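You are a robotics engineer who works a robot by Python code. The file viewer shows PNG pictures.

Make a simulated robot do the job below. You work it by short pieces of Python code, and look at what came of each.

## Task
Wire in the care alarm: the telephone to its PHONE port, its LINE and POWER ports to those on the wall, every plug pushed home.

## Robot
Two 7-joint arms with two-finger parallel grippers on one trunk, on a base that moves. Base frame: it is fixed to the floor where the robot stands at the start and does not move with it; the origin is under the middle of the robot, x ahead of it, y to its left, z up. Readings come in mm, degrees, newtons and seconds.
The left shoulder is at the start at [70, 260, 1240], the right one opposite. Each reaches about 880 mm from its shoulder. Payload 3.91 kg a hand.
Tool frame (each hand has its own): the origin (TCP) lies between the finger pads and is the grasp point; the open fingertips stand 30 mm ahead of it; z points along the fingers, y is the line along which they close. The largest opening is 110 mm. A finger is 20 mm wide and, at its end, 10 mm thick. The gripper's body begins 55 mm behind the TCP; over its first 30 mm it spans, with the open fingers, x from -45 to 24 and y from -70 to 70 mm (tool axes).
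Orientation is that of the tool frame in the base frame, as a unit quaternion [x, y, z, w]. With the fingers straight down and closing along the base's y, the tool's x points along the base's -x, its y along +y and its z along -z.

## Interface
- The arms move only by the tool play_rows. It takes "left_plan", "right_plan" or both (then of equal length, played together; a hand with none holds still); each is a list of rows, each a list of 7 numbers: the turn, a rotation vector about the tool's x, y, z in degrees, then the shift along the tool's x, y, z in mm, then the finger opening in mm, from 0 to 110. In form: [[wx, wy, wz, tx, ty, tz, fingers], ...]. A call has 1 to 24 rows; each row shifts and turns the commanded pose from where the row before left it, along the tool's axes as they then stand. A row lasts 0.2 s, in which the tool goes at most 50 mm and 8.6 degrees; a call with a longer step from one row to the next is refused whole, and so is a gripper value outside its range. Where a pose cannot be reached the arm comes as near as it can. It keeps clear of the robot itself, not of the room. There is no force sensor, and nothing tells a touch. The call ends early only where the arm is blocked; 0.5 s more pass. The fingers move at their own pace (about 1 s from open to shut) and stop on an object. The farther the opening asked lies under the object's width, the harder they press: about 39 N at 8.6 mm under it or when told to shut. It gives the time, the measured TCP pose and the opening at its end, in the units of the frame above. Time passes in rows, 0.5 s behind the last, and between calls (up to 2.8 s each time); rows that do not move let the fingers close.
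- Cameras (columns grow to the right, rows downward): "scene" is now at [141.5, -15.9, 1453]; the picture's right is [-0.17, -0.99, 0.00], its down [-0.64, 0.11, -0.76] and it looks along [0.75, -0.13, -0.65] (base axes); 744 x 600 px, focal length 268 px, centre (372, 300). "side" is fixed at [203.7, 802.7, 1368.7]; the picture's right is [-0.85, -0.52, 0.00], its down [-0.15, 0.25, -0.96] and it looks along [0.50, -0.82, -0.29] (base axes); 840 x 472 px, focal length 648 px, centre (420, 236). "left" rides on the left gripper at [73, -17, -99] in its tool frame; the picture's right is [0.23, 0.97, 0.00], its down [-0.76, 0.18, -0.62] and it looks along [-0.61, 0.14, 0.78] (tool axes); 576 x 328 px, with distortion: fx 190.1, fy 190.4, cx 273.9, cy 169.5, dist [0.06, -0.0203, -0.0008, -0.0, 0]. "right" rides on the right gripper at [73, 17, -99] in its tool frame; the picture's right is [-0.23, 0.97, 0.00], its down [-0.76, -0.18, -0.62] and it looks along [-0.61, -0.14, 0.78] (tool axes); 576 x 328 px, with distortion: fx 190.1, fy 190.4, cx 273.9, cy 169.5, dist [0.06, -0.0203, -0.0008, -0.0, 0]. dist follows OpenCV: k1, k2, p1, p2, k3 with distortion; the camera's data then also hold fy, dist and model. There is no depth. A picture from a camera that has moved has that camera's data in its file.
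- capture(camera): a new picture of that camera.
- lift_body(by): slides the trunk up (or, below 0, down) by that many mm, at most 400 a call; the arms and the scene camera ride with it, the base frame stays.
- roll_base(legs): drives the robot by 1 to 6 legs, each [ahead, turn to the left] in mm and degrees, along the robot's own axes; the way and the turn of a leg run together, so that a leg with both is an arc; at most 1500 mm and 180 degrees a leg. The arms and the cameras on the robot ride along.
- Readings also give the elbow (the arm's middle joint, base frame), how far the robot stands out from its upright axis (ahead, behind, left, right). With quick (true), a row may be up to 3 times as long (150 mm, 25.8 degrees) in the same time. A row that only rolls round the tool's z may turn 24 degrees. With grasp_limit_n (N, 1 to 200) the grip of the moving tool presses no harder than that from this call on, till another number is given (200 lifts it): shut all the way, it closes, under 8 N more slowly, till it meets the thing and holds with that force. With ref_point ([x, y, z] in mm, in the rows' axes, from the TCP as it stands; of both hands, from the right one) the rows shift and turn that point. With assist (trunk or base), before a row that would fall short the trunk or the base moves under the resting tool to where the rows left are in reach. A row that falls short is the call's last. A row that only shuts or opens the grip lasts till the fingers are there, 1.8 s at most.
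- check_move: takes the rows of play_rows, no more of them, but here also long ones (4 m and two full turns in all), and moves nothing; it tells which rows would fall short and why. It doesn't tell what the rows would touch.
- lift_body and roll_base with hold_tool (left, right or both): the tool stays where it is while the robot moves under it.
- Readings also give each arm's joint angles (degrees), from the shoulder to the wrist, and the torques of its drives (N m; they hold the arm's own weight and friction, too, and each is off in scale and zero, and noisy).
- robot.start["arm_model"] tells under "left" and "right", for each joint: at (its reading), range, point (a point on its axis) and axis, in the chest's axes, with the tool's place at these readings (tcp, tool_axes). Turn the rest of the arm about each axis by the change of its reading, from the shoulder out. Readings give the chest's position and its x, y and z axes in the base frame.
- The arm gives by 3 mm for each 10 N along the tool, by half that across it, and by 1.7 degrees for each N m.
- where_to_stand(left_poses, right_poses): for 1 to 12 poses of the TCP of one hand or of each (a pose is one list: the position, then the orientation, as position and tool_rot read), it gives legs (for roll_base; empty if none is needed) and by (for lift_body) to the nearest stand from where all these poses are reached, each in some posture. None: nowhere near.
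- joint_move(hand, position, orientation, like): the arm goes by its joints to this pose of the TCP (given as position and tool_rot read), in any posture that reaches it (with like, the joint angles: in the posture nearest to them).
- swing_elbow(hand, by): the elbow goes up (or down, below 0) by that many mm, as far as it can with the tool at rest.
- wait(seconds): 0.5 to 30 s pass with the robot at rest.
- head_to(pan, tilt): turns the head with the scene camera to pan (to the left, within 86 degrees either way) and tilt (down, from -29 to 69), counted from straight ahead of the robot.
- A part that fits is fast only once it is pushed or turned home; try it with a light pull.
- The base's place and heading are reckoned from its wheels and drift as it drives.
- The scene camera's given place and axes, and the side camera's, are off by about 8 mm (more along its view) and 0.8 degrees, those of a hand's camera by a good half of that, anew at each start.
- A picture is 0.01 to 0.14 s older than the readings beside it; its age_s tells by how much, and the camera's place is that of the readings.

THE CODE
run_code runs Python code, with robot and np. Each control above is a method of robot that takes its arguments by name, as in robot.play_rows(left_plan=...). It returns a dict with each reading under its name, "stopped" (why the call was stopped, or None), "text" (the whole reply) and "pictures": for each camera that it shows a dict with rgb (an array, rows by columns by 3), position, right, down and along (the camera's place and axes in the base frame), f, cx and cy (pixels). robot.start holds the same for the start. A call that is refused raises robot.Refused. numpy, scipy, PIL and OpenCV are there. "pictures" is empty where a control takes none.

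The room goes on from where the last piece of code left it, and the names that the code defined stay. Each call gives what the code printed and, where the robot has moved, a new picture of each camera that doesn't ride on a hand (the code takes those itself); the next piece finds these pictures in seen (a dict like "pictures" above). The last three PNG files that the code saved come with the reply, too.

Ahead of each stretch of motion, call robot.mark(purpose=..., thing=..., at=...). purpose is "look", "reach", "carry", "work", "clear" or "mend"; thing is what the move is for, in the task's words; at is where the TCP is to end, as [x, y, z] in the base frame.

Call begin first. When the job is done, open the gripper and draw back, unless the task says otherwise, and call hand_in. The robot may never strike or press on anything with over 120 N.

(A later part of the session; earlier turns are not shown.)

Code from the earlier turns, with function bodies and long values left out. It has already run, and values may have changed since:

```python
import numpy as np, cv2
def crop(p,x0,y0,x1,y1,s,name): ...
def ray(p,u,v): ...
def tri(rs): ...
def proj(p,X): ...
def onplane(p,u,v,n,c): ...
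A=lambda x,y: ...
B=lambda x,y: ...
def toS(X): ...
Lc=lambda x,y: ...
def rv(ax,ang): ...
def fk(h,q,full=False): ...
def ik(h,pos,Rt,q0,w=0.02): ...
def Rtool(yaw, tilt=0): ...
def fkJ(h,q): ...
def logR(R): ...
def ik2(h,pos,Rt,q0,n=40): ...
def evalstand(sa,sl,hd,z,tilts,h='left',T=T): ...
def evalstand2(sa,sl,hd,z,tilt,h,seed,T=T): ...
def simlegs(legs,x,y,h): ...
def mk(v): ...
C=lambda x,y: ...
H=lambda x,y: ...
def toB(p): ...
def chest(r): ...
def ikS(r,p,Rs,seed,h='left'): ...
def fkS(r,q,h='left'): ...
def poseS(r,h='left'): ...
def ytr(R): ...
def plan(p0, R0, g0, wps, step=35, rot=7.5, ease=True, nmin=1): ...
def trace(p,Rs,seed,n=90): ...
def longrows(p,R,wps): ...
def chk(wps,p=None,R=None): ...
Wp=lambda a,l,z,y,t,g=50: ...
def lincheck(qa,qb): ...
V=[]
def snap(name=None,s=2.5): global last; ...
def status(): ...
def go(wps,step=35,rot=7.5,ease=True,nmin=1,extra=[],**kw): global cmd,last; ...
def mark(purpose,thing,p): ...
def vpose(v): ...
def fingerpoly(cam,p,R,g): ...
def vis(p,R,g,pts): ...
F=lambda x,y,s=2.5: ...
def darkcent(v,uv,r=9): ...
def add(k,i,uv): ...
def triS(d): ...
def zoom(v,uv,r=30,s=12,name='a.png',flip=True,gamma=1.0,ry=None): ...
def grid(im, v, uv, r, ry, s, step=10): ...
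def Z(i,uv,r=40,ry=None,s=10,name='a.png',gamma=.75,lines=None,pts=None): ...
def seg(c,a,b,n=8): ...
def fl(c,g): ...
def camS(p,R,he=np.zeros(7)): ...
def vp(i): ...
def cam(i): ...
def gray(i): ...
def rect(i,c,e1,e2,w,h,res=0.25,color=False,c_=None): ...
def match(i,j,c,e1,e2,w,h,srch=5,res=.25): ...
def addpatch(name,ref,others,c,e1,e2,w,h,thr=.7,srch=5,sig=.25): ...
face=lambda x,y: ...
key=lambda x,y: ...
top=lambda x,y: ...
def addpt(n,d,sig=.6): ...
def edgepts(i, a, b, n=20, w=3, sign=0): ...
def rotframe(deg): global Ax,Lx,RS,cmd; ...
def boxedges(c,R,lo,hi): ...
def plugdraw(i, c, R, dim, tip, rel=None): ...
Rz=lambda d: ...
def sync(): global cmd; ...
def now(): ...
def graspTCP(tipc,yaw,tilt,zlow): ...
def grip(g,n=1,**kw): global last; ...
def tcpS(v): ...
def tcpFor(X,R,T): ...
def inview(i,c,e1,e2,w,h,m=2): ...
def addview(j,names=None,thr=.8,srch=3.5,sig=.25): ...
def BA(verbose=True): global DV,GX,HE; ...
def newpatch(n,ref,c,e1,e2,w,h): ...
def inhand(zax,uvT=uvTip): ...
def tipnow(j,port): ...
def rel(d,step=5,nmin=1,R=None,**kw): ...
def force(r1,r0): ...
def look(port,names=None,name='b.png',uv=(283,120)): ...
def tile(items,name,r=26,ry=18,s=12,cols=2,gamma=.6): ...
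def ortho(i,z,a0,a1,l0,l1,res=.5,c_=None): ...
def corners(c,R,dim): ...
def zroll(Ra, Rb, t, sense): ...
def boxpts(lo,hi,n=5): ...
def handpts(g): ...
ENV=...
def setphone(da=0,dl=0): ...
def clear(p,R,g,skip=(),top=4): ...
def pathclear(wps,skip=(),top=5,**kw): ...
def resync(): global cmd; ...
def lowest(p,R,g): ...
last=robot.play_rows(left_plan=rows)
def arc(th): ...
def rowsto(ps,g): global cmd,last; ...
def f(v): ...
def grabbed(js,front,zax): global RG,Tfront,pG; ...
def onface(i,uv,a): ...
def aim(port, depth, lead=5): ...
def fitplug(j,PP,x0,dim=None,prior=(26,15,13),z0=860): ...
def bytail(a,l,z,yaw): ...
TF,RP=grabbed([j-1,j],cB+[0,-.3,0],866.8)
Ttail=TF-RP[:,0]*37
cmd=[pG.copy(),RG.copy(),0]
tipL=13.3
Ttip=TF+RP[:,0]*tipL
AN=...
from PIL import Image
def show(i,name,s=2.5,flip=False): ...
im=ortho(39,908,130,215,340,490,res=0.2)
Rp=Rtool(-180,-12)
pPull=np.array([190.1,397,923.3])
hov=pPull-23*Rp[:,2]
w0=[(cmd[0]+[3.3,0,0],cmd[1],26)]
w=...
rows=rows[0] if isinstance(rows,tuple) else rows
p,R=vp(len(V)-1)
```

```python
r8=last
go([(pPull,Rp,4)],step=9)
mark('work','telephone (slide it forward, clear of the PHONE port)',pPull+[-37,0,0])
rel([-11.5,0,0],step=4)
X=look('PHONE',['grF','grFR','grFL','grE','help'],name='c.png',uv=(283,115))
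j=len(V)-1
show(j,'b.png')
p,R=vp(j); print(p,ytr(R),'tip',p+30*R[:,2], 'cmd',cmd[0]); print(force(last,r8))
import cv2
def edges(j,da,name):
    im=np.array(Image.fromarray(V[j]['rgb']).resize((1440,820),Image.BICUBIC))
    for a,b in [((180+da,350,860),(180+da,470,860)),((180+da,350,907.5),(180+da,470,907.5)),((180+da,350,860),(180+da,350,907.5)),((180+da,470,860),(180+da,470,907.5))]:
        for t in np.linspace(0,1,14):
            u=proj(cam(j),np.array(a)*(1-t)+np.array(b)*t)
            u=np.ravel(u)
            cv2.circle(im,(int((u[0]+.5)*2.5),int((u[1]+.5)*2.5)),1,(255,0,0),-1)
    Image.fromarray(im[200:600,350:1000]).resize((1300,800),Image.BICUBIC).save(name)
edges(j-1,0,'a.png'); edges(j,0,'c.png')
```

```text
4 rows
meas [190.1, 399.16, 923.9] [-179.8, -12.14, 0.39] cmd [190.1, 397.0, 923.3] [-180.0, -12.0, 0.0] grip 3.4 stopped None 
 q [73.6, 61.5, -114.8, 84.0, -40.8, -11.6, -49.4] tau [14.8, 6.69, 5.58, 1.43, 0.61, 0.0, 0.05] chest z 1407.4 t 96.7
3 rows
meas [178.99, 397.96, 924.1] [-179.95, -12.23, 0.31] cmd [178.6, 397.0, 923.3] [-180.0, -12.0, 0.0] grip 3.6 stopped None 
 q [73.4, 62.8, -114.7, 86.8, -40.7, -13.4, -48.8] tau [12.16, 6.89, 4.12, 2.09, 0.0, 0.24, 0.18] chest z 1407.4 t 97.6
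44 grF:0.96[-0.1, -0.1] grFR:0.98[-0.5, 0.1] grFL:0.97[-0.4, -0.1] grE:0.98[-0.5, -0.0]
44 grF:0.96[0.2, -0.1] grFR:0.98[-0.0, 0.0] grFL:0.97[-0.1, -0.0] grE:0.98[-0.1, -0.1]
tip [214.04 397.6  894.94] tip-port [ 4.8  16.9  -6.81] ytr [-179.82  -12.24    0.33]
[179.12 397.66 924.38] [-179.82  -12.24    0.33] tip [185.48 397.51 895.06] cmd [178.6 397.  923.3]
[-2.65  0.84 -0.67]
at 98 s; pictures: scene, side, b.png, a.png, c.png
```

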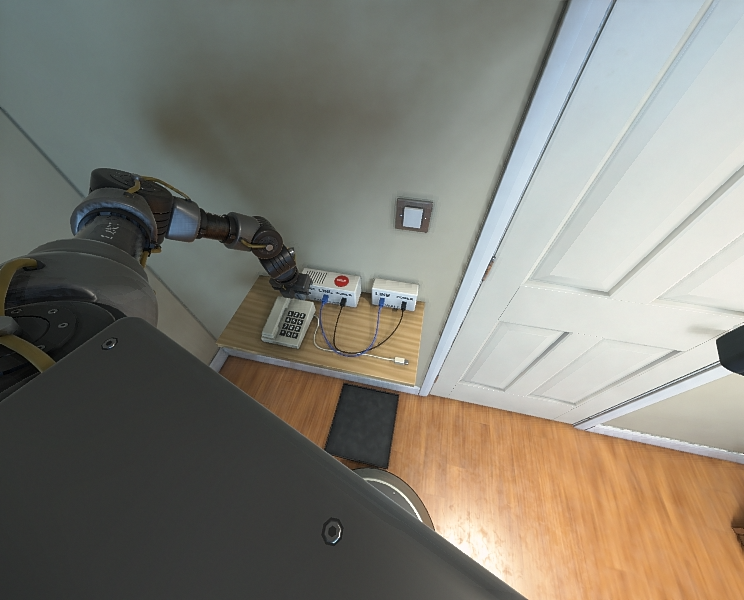

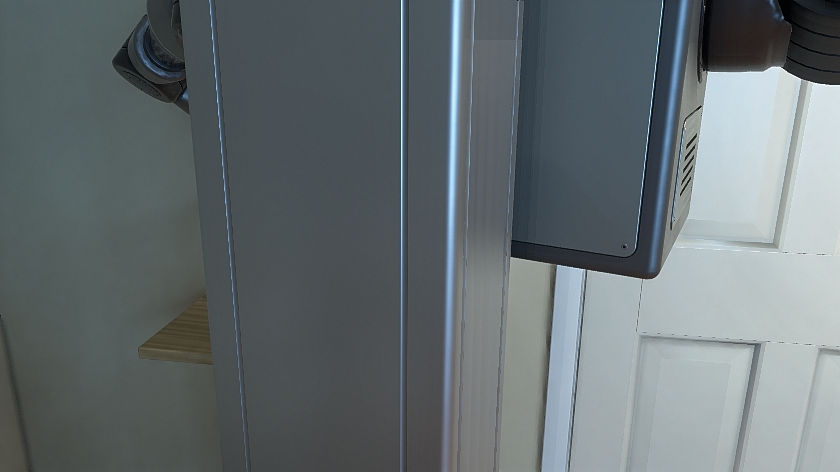

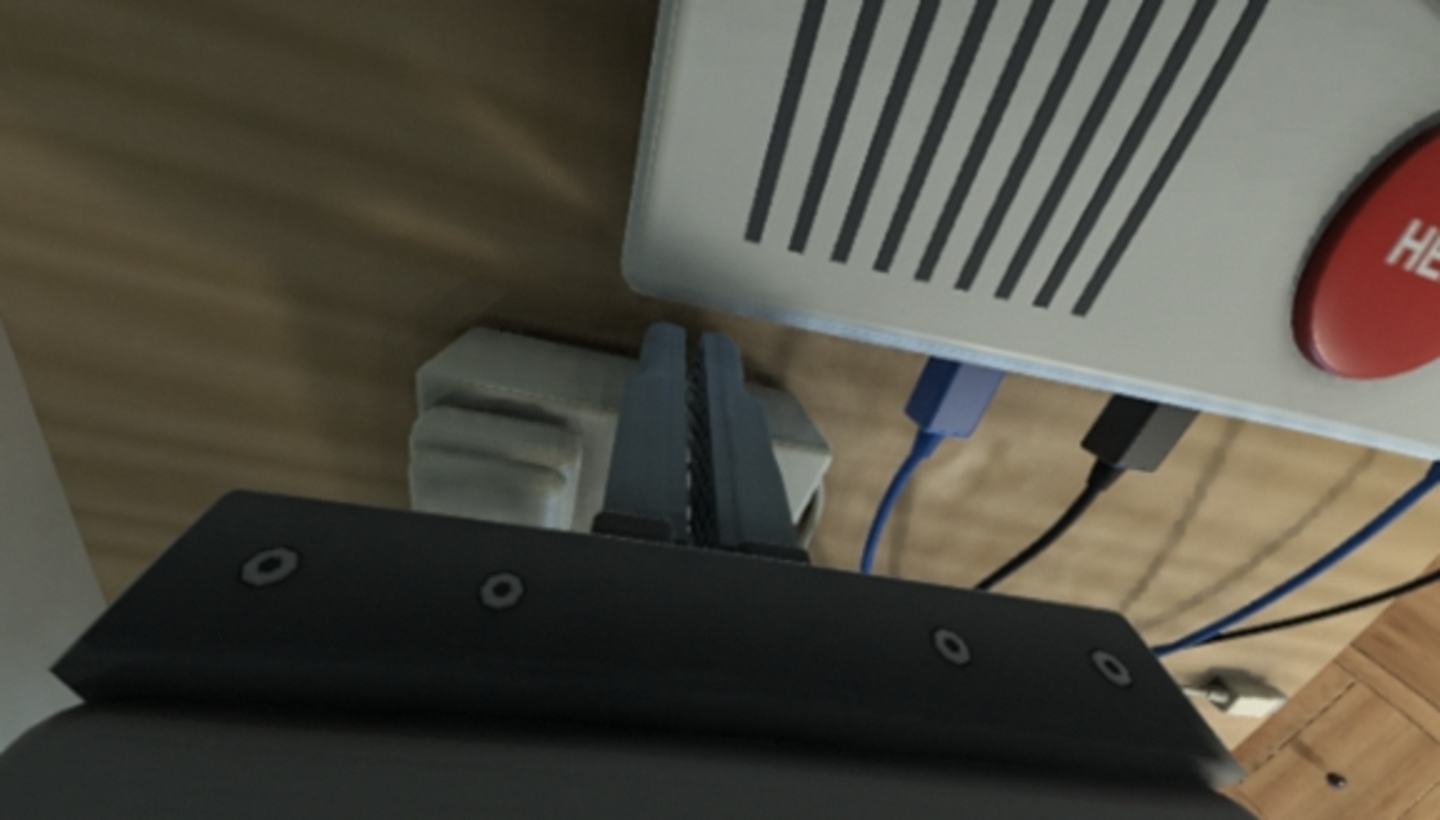

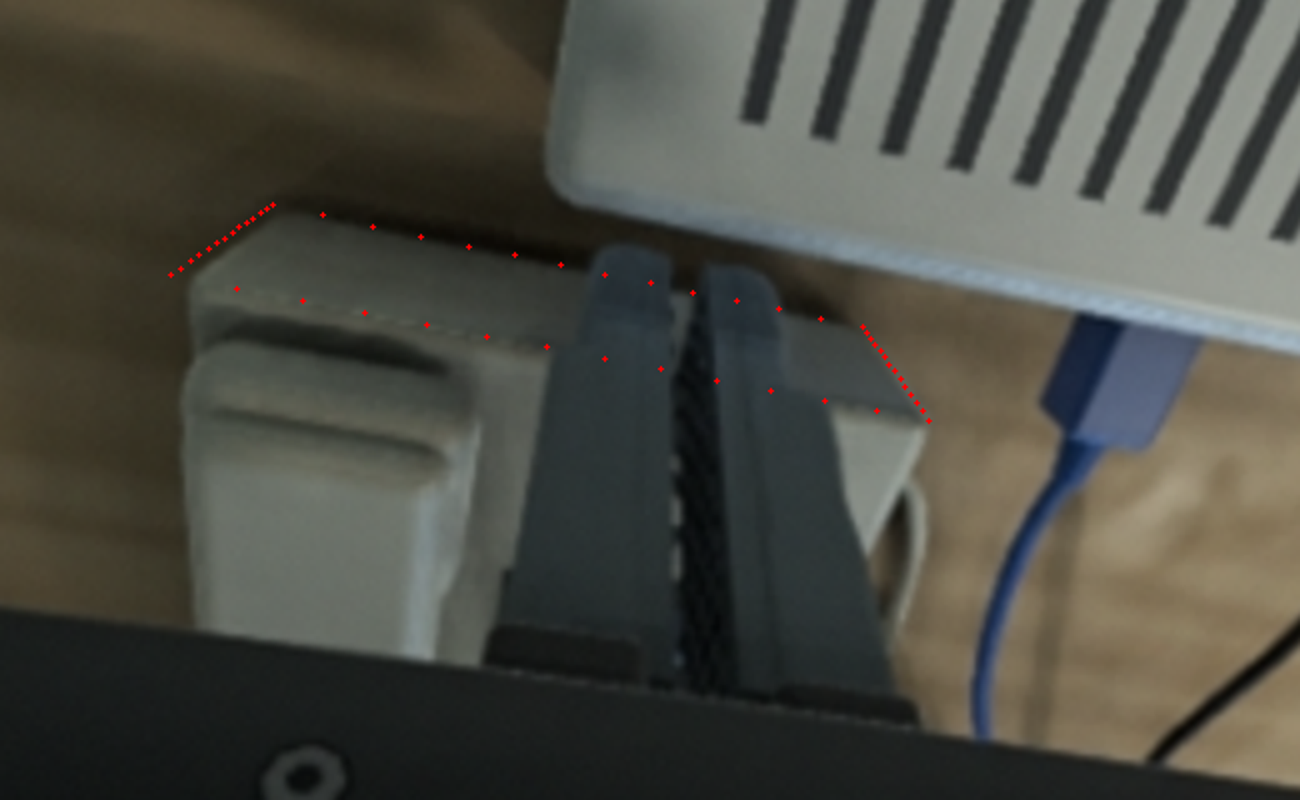

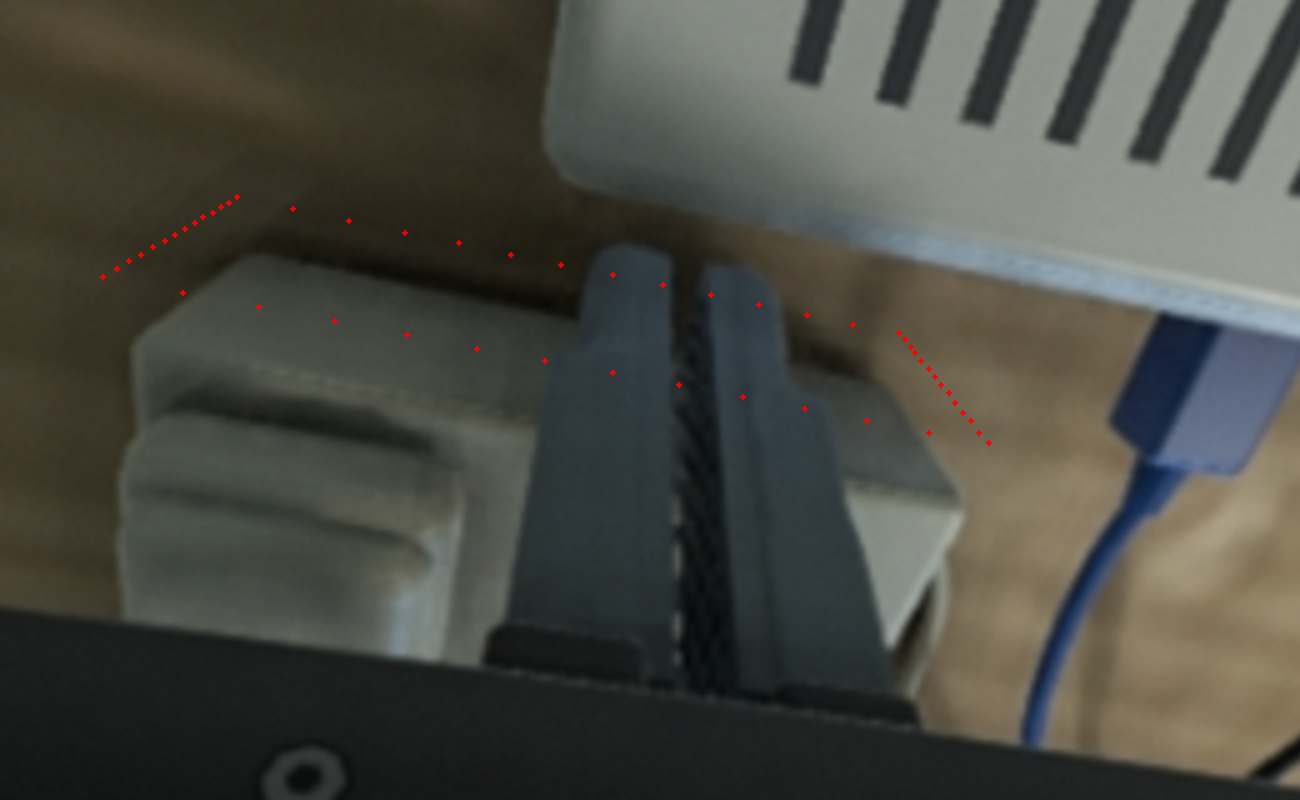

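```python
def zp(x,y): return ((x/2+350)/2.5-.5,(y/2+200)/2.5-.5)
zz=np.array([0,0,1.])
for jj,pts in ((43,[(925,425),(192,285)]),(44,[(962,503),(135,348)])):
    print(jj,[np.round(onplane(cam(jj),*zp(*q),zz,907.5),1) for q in pts])
c44=np.mean([onplane(cam(44),*zp(*q),zz,907.5) for q in [(962,503),(135,348)]],0)
c43=np.mean([onplane(cam(43),*zp(*q),zz,907.5) for q in [(925,425),(192,285)]],0)
moved=c43[0]-c44[0]; print(moved)
assert 6<moved<14
rel([-(33-moved),0,0],step=6)
X=look('PHONE',['grF','grFR','grFL','grE','help','tONE','PHONE','tLI'],name='c.png',uv=(283,115))
j=len(V)-1
show(j,'b.png'); edges(j,-33,'a.png')
```

```text
43 [array([179. , 350.5, 907.5]), array([179.2, 467.1, 907.5])]
44 [array([169.8, 350.2, 907.5]), array([171.2, 466.5, 907.5])]
8.599482073836441
5 rows
meas [153.33, 398.11, 924.1] [-179.79, -12.32, 0.26] cmd [154.2, 397.0, 923.3] [-180.0, -12.0, 0.0] grip 3.6 stopped None 
 q [72.5, 65.2, -114.7, 92.1, -40.2, -16.9, -47.6] tau [10.47, 6.35, 3.52, 2.73, 0.06, 0.31, 0.07] chest z 1407.4 t 99.0
45 grFR:0.97[-0.1, 0.4] grE:0.97[-0.1, 0.3]
45 grFR:0.97[-0.0, -0.1] grE:0.97[-0.0, -0.2]
tip [189.18 398.66 895.52] tip-port [-20.02  17.95  -6.26] ytr [-179.76  -12.3     0.22]
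at 99 s; pictures: scene, side, c.png, b.png, a.png
```

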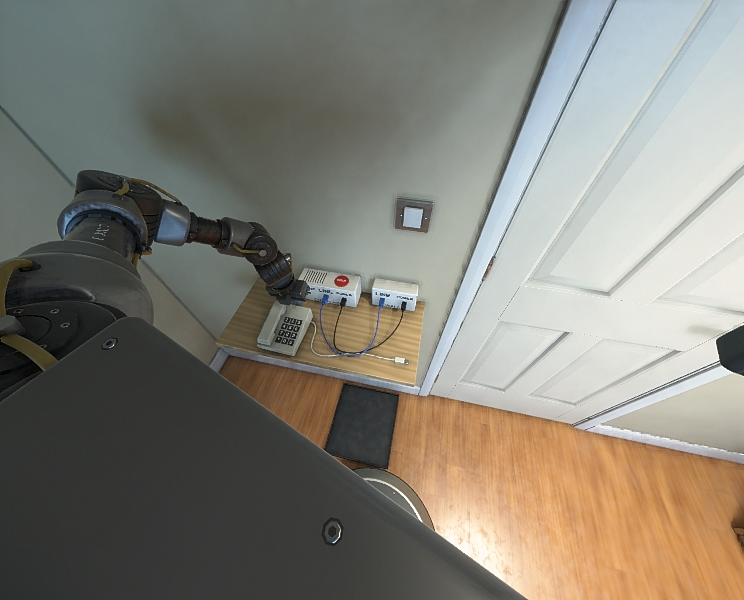

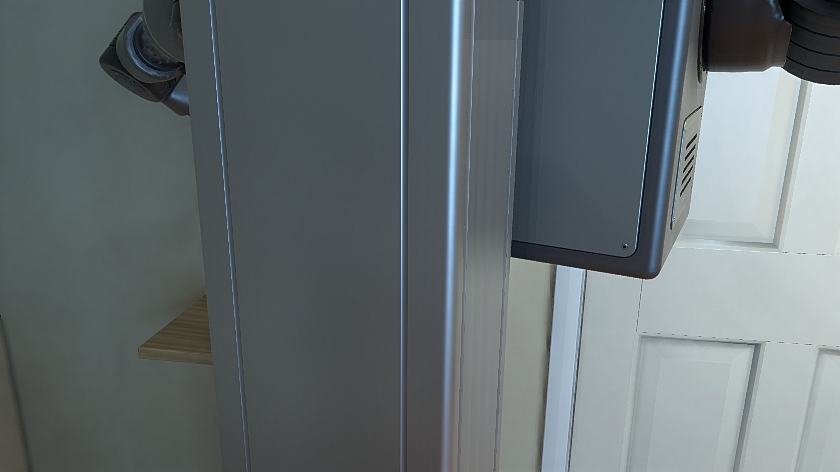

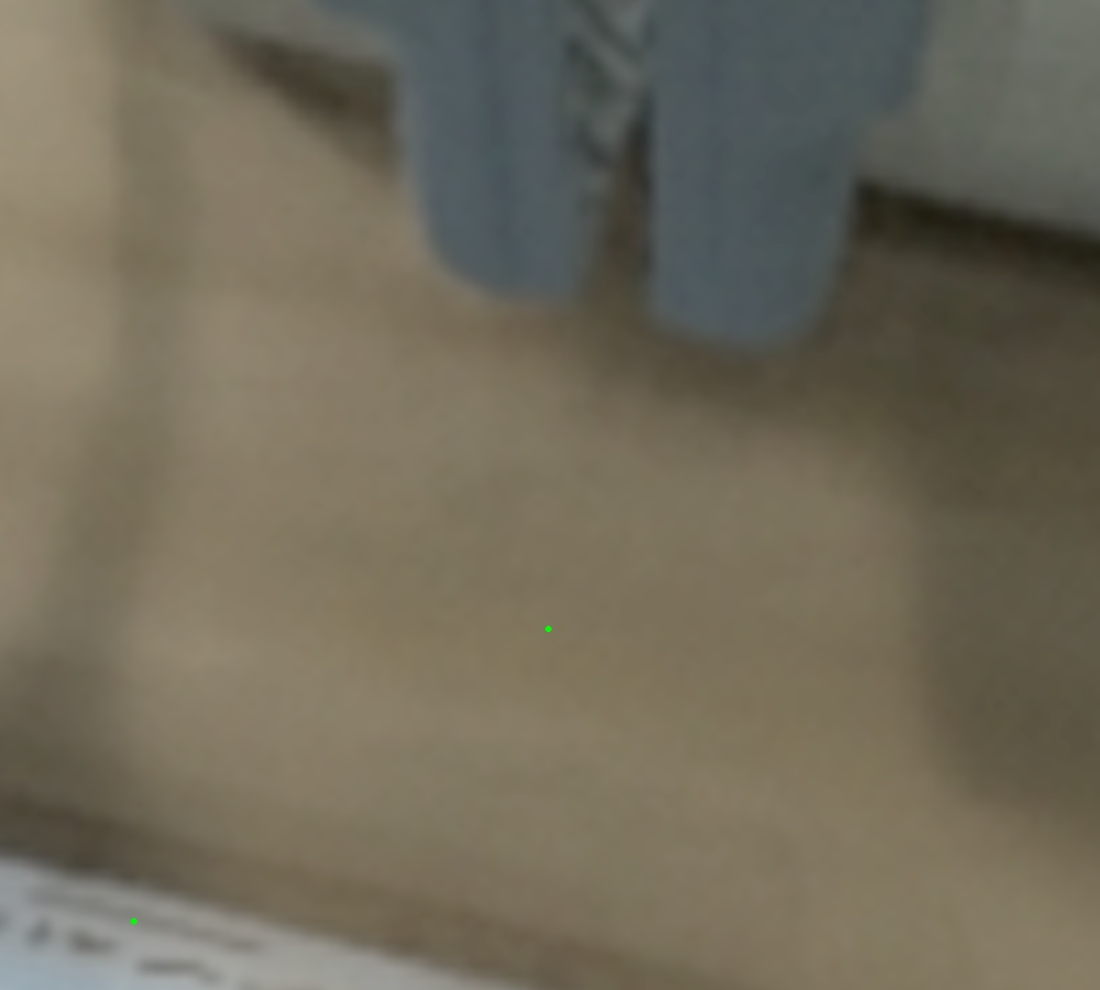

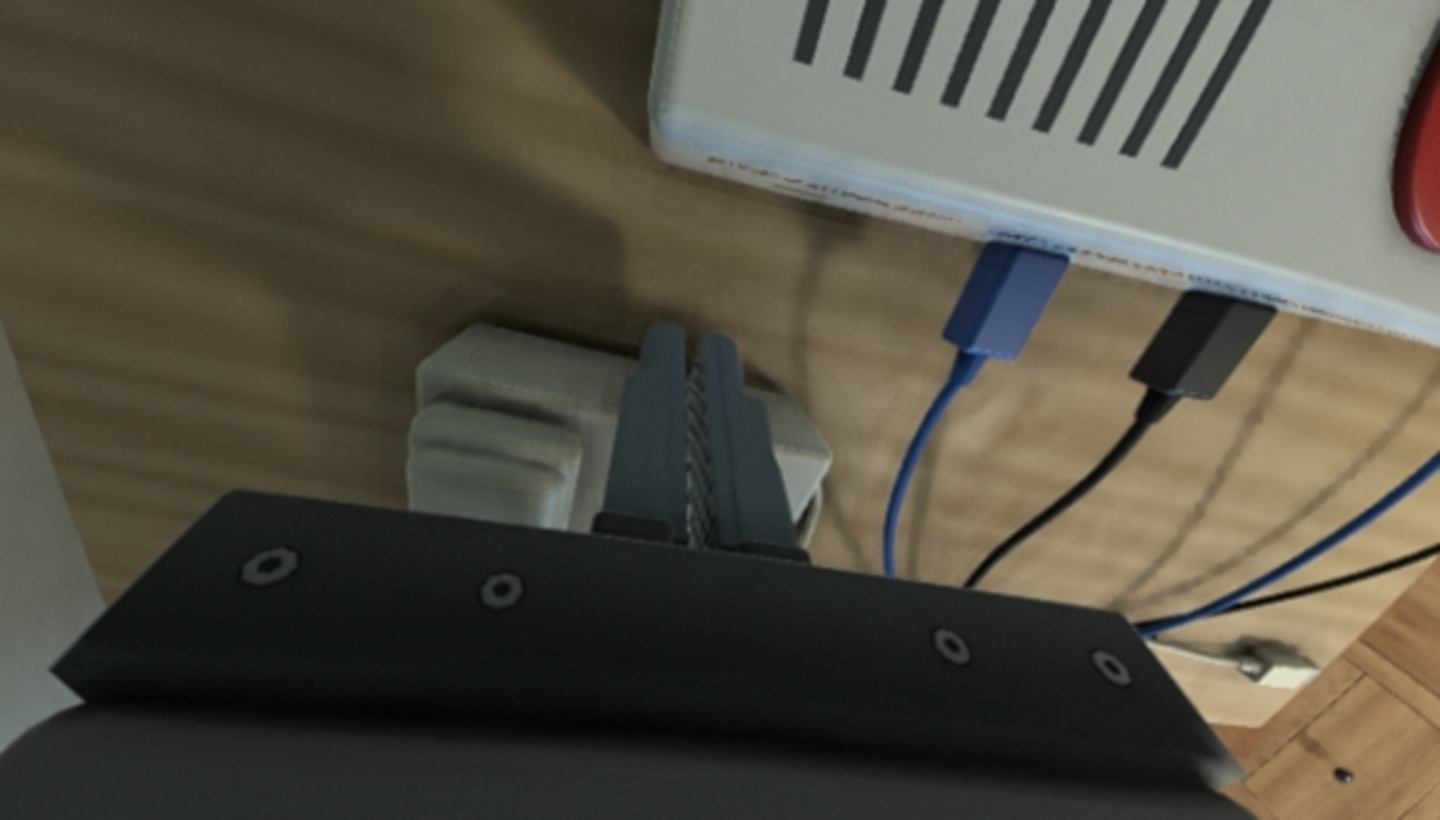

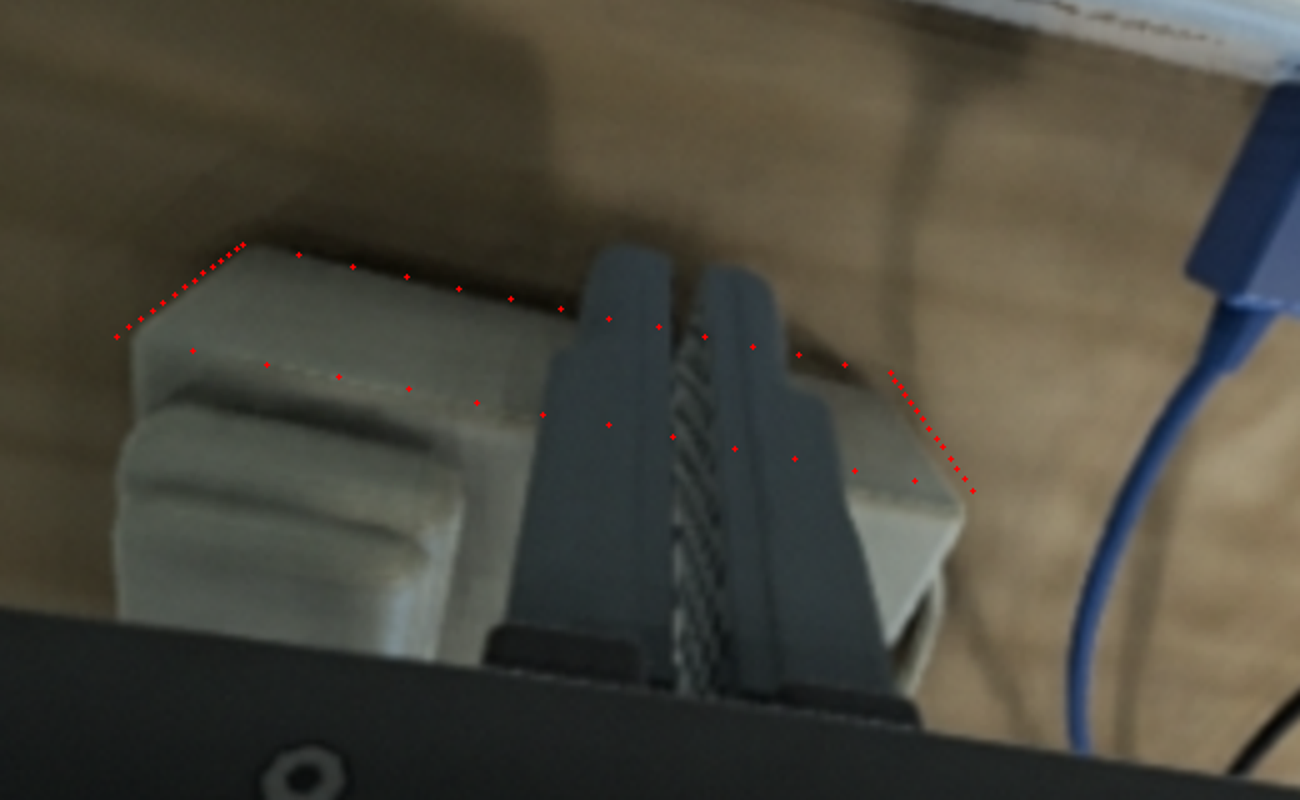

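```python
setphone(da=-33)
AN=[n for n in AN if not n.startswith('k')]
crop(robot.capture(camera='scene')['pictures']['scene'],205,255,435,395,6,'a.png')
def wdraw(j,a,l,yaw,name,r=30,s=14):
    Rw=Rz(yaw) if Rz(0).shape==(3,3) else None
    L=plugdraw(j,np.array([a,l,866.7]),Rw,(26,15,13),(13.3,12,8))
    u=np.ravel(proj(cam(j),np.array([a,l+15,866.7])))
    Z(j,(u[0],u[1]),r=r,s=s,name=name,lines=L)
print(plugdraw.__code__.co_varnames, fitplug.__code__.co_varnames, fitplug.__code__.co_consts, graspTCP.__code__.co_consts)
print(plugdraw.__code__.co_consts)
try:
    wdraw(45,46.6,33,-88.6,'b.png'); wdraw(29,46.6,33,-88.6,'c.png',r=70,s=7)
except Exception as e:
    import traceback; traceback.print_exc()
```

```text
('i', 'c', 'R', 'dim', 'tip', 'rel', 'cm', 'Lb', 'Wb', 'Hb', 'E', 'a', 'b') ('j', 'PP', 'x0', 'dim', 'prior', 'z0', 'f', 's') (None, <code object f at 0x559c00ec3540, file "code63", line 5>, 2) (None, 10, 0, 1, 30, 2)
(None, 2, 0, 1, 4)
at 99 s; pictures: a.png, b.png, c.png
```

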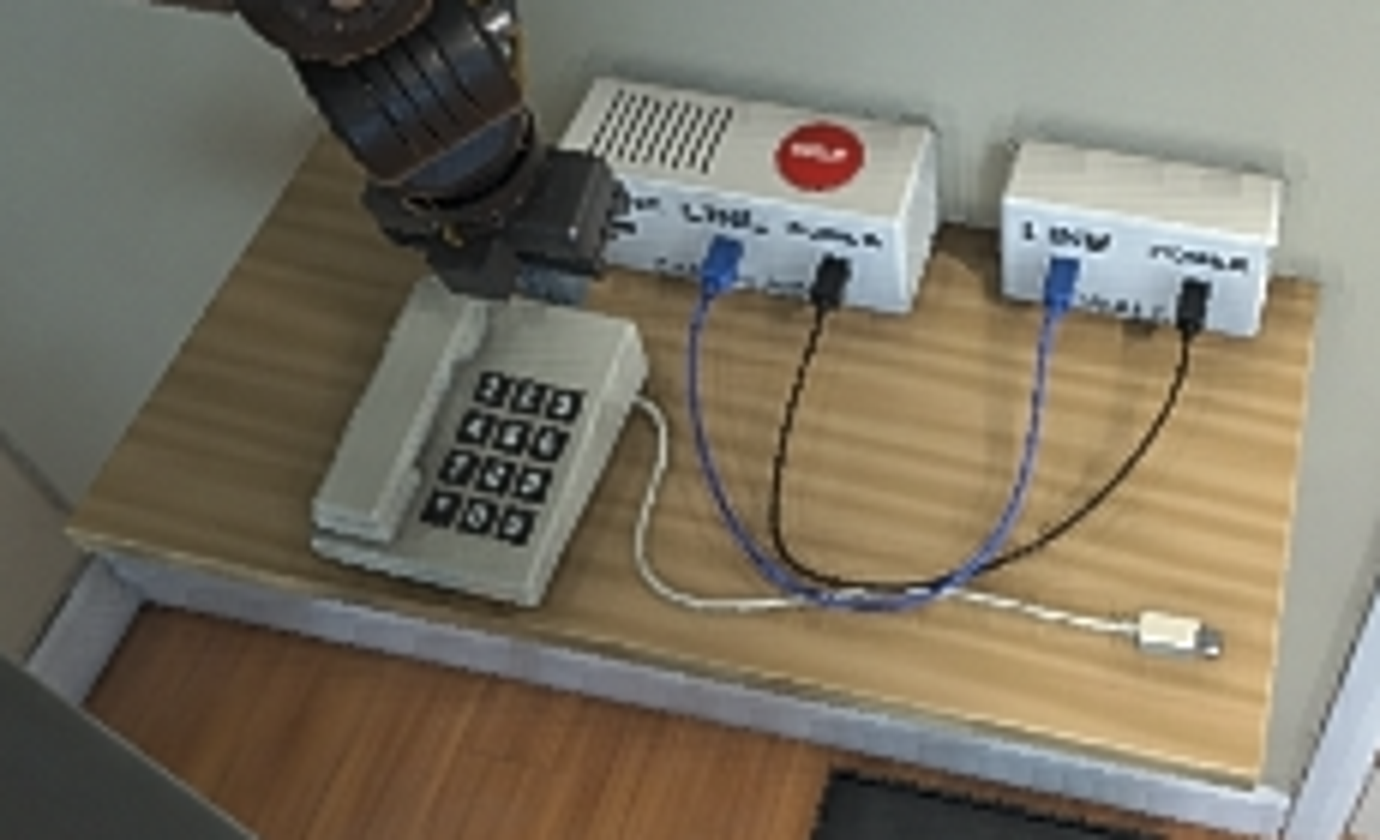

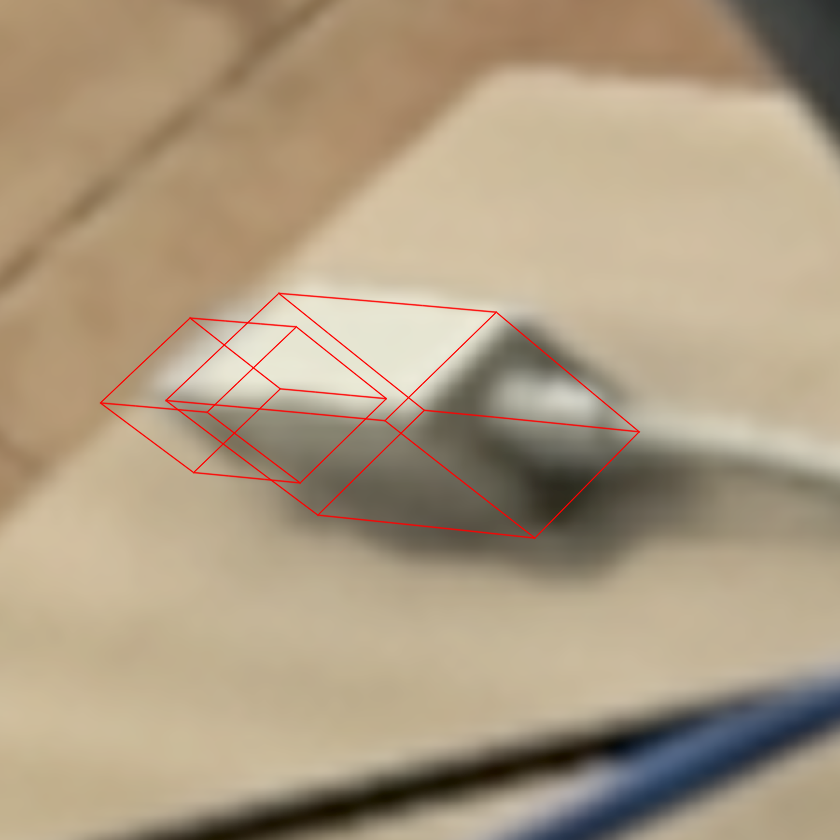

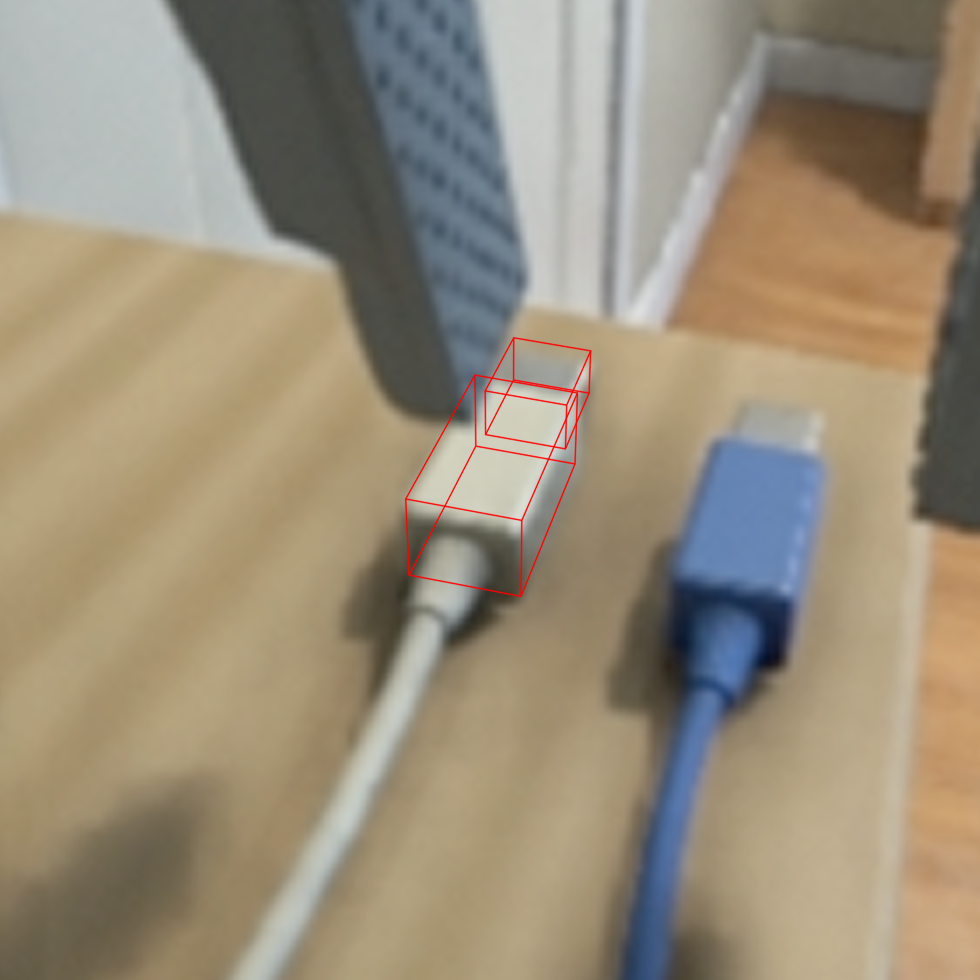

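```python
yawW=-88.6
fr=np.array([46.6,33.]); dW=np.array([np.cos(np.radians(yawW)),np.sin(np.radians(yawW))])
g=graspTCP(fr-14.5*dW,yawW,22,861.6)
print(g)
pW,RW=(g if isinstance(g,tuple) else (g,Rtool(yawW,22)))[:2]
hovW=pW-42*RW[:,2]
Ra=cmd[1]
w=[(np.array([157,397,940.]),Ra,8),(np.array([150,385,968.]),zroll(Ra,RW,0.08,-1),14),
   (np.array([120,310,985.]),zroll(Ra,RW,0.35,-1),24),(np.array([78,190,980.]),zroll(Ra,RW,0.72,-1),32),
   (np.array([52,105,958.]),zroll(Ra,RW,0.95,-1),32),(hovW,RW,32)]
for x in w: print(np.round(x[0],1),ytr(x[1]))
print(pathclear(w,top=8))
rows=plan(*cmd,w,step=35)
rows=rows[0] if isinstance(rows,tuple) else rows
print(len(rows)); print(robot.check_move(left_plan=[list(map(float,r)) for r in rows])['text'][:400])
```

```text
(array([ 45.97,  58.73, 893.16]), array([[-0.02,  1.  ,  0.01],
       [ 0.93,  0.02, -0.37],
       [-0.37,  0.  , -0.93]]))
[157. 397. 940.] [-180.  -12.    0.]
[150. 385. 968.] [-172.99  -10.84    3.16]
[120. 310. 985.] [-148.27   -2.86   10.89]
[ 78. 190. 980.] [-113.04   13.24    9.96]
[ 52. 105. 958.] [-92.76  20.84   2.24]
[ 45.6  74.5 932.1] [-88.6  22.    0. ]
[(4.3, ('f+1', 'ph6')), (4.3, ('f-1', 'ph6')), (4.7, ('f-1', 'hs6')), (21.8, ('f-1', 'hs5')), (25.6, ('f+1', 'ph5')), (25.6, ('f-1', 'ph5')), (28.2, ('f+1', 'hs6')), (35.3, ('f+1', 'hs5'))]
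15
every row is in reach
at 99 s; pictures: scene, side
```

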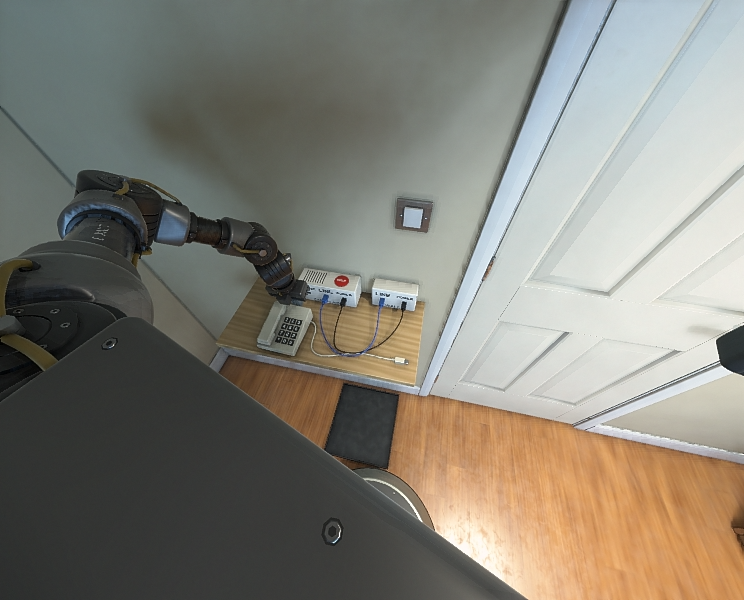

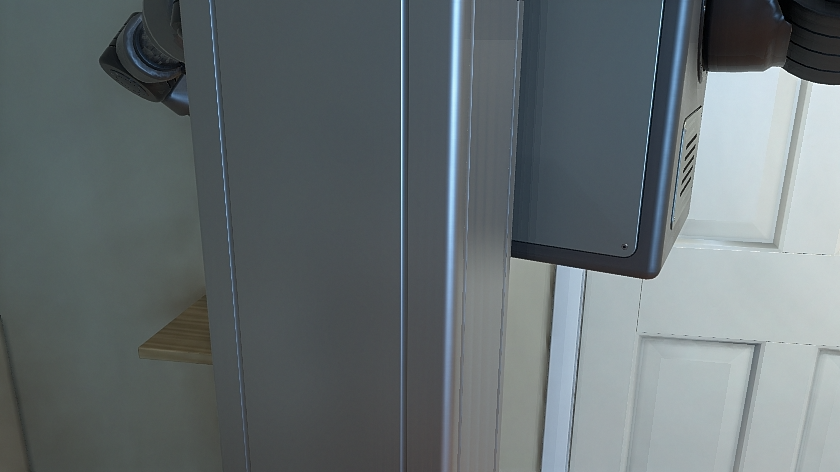

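```python
mark('reach',"telephone's white plug",pW)
go(w,step=35)
snap('b.png')
j=len(V)-1
print(j,vp(j)[0],ytr(vp(j)[1]))
wdraw(j,46.6,33,-88.6,'c.png',r=40,s=12)
```

```text
15 rows
meas [47.56, 76.41, 933.8] [-88.67, 22.07, -0.01] cmd [45.59, 74.46, 932.1] [-88.6, 22.0, 0.0] grip 32.0 stopped None 
 q [64.2, 40.5, -100.0, 105.2, -44.9, -20.7, 72.4] tau [16.14, 5.46, 6.42, 4.33, 1.18, 0.1, 0.11] chest z 1404.6 t 102.4
46 [ 47.23  76.35 934.18] [-88.62  22.09   0.02]
at 102 s; pictures: scene, side, b.png, c.png
```

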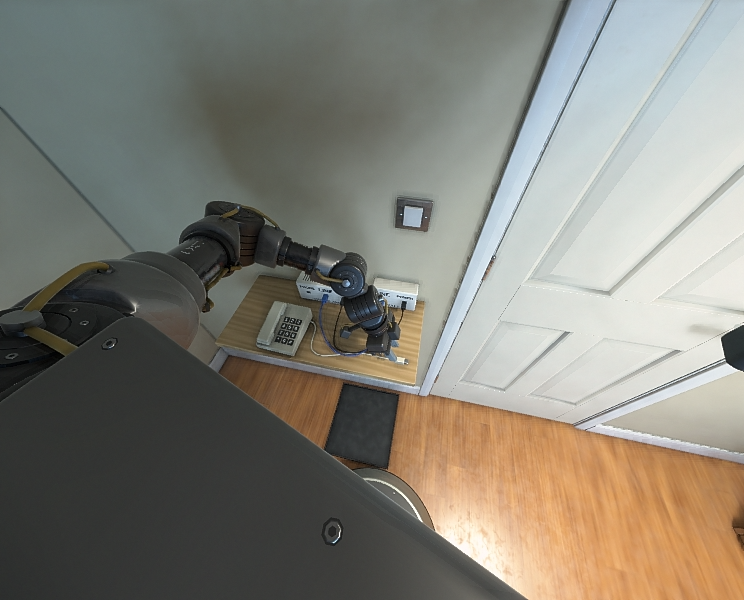

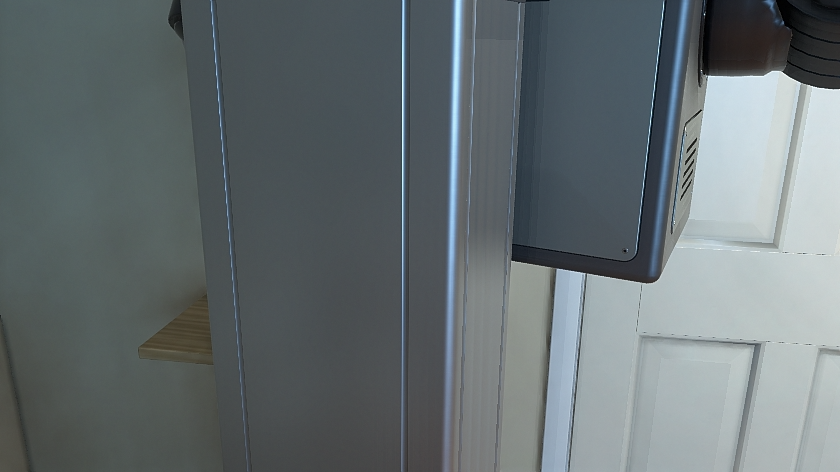

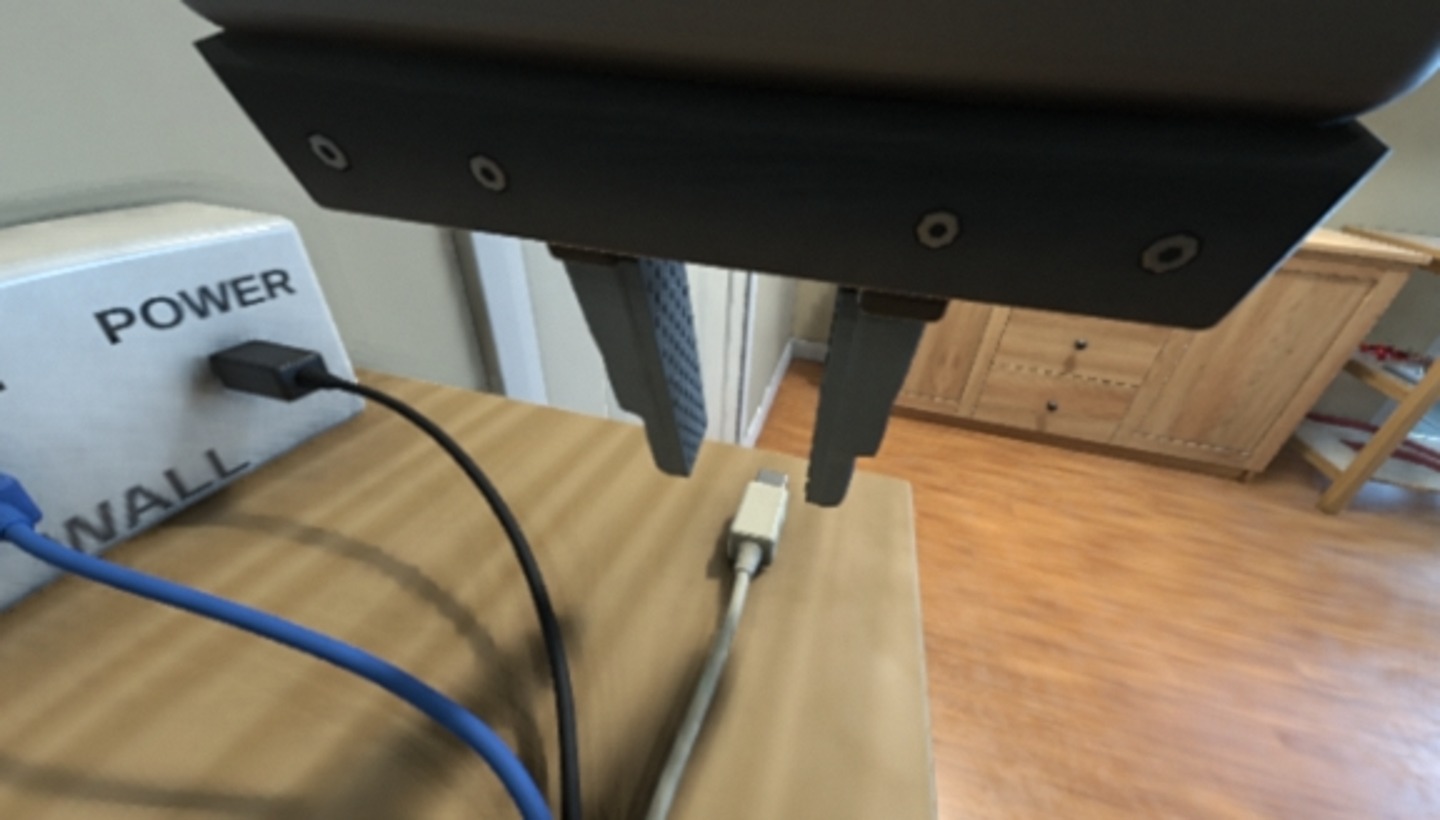

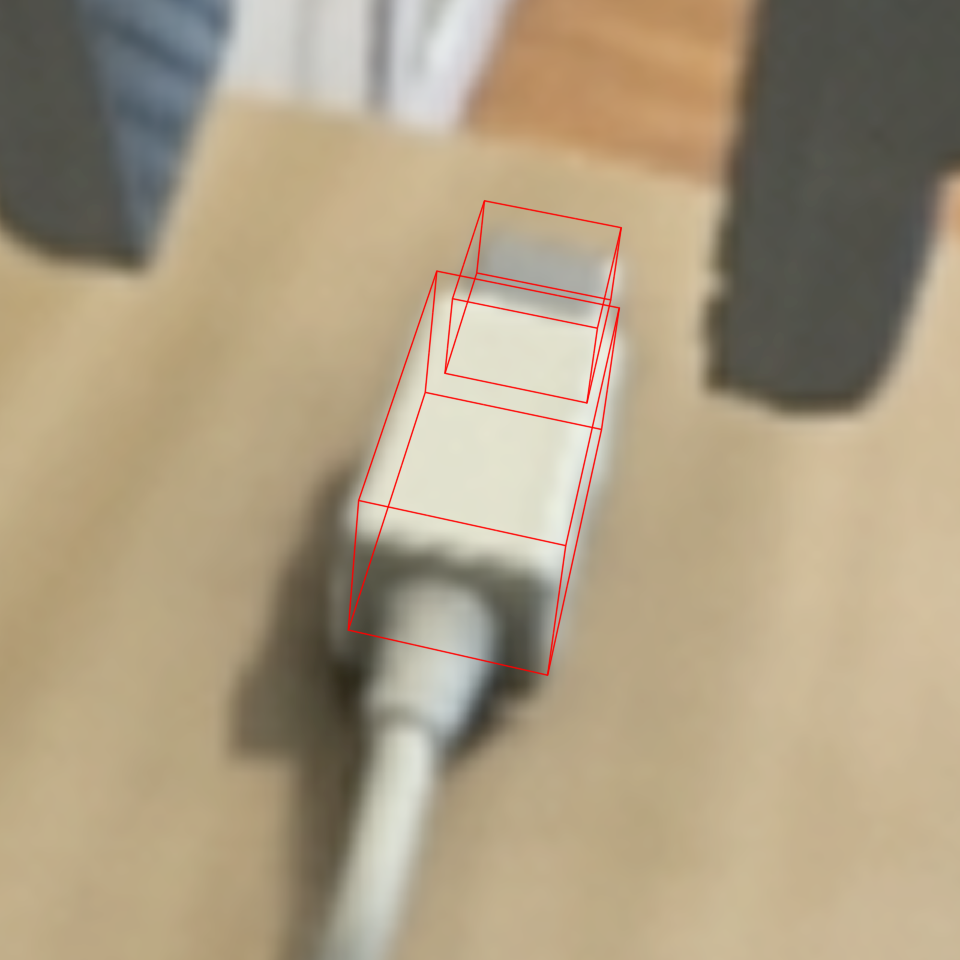

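```python
snap()
j=len(V)-1
print(j,vp(j)[0],ytr(vp(j)[1]))
u=np.ravel(proj(cam(j),np.array([46.6,48,866.7])))
Z(j,(u[0],u[1]),r=30,s=16,name='a.png',gamma=1.3)
wdraw(j,46.6,35,-88.6,'c.png',r=30,s=16)
import dis
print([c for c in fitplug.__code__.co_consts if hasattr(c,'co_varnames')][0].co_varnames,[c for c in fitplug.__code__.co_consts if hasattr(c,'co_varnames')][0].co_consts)
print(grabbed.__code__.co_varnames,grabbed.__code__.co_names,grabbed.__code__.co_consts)
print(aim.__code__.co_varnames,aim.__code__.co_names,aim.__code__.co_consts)
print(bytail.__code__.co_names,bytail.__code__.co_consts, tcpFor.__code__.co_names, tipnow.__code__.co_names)
print(TF,RP,Ttip,Ttail,tipL)
```

```text
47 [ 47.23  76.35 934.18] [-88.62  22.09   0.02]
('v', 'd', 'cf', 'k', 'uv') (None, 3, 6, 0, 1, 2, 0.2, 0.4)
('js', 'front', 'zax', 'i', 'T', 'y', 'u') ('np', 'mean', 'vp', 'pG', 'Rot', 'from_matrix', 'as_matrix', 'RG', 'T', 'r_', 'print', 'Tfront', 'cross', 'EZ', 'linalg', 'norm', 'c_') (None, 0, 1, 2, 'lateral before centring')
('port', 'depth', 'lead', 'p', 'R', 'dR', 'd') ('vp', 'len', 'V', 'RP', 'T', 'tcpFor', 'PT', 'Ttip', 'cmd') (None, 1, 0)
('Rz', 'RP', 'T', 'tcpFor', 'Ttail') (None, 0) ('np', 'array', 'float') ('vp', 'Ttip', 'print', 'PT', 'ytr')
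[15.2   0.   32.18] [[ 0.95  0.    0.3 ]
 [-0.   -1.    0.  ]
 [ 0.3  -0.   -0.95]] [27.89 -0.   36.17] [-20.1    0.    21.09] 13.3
at 102 s; pictures: a.png, c.png
```

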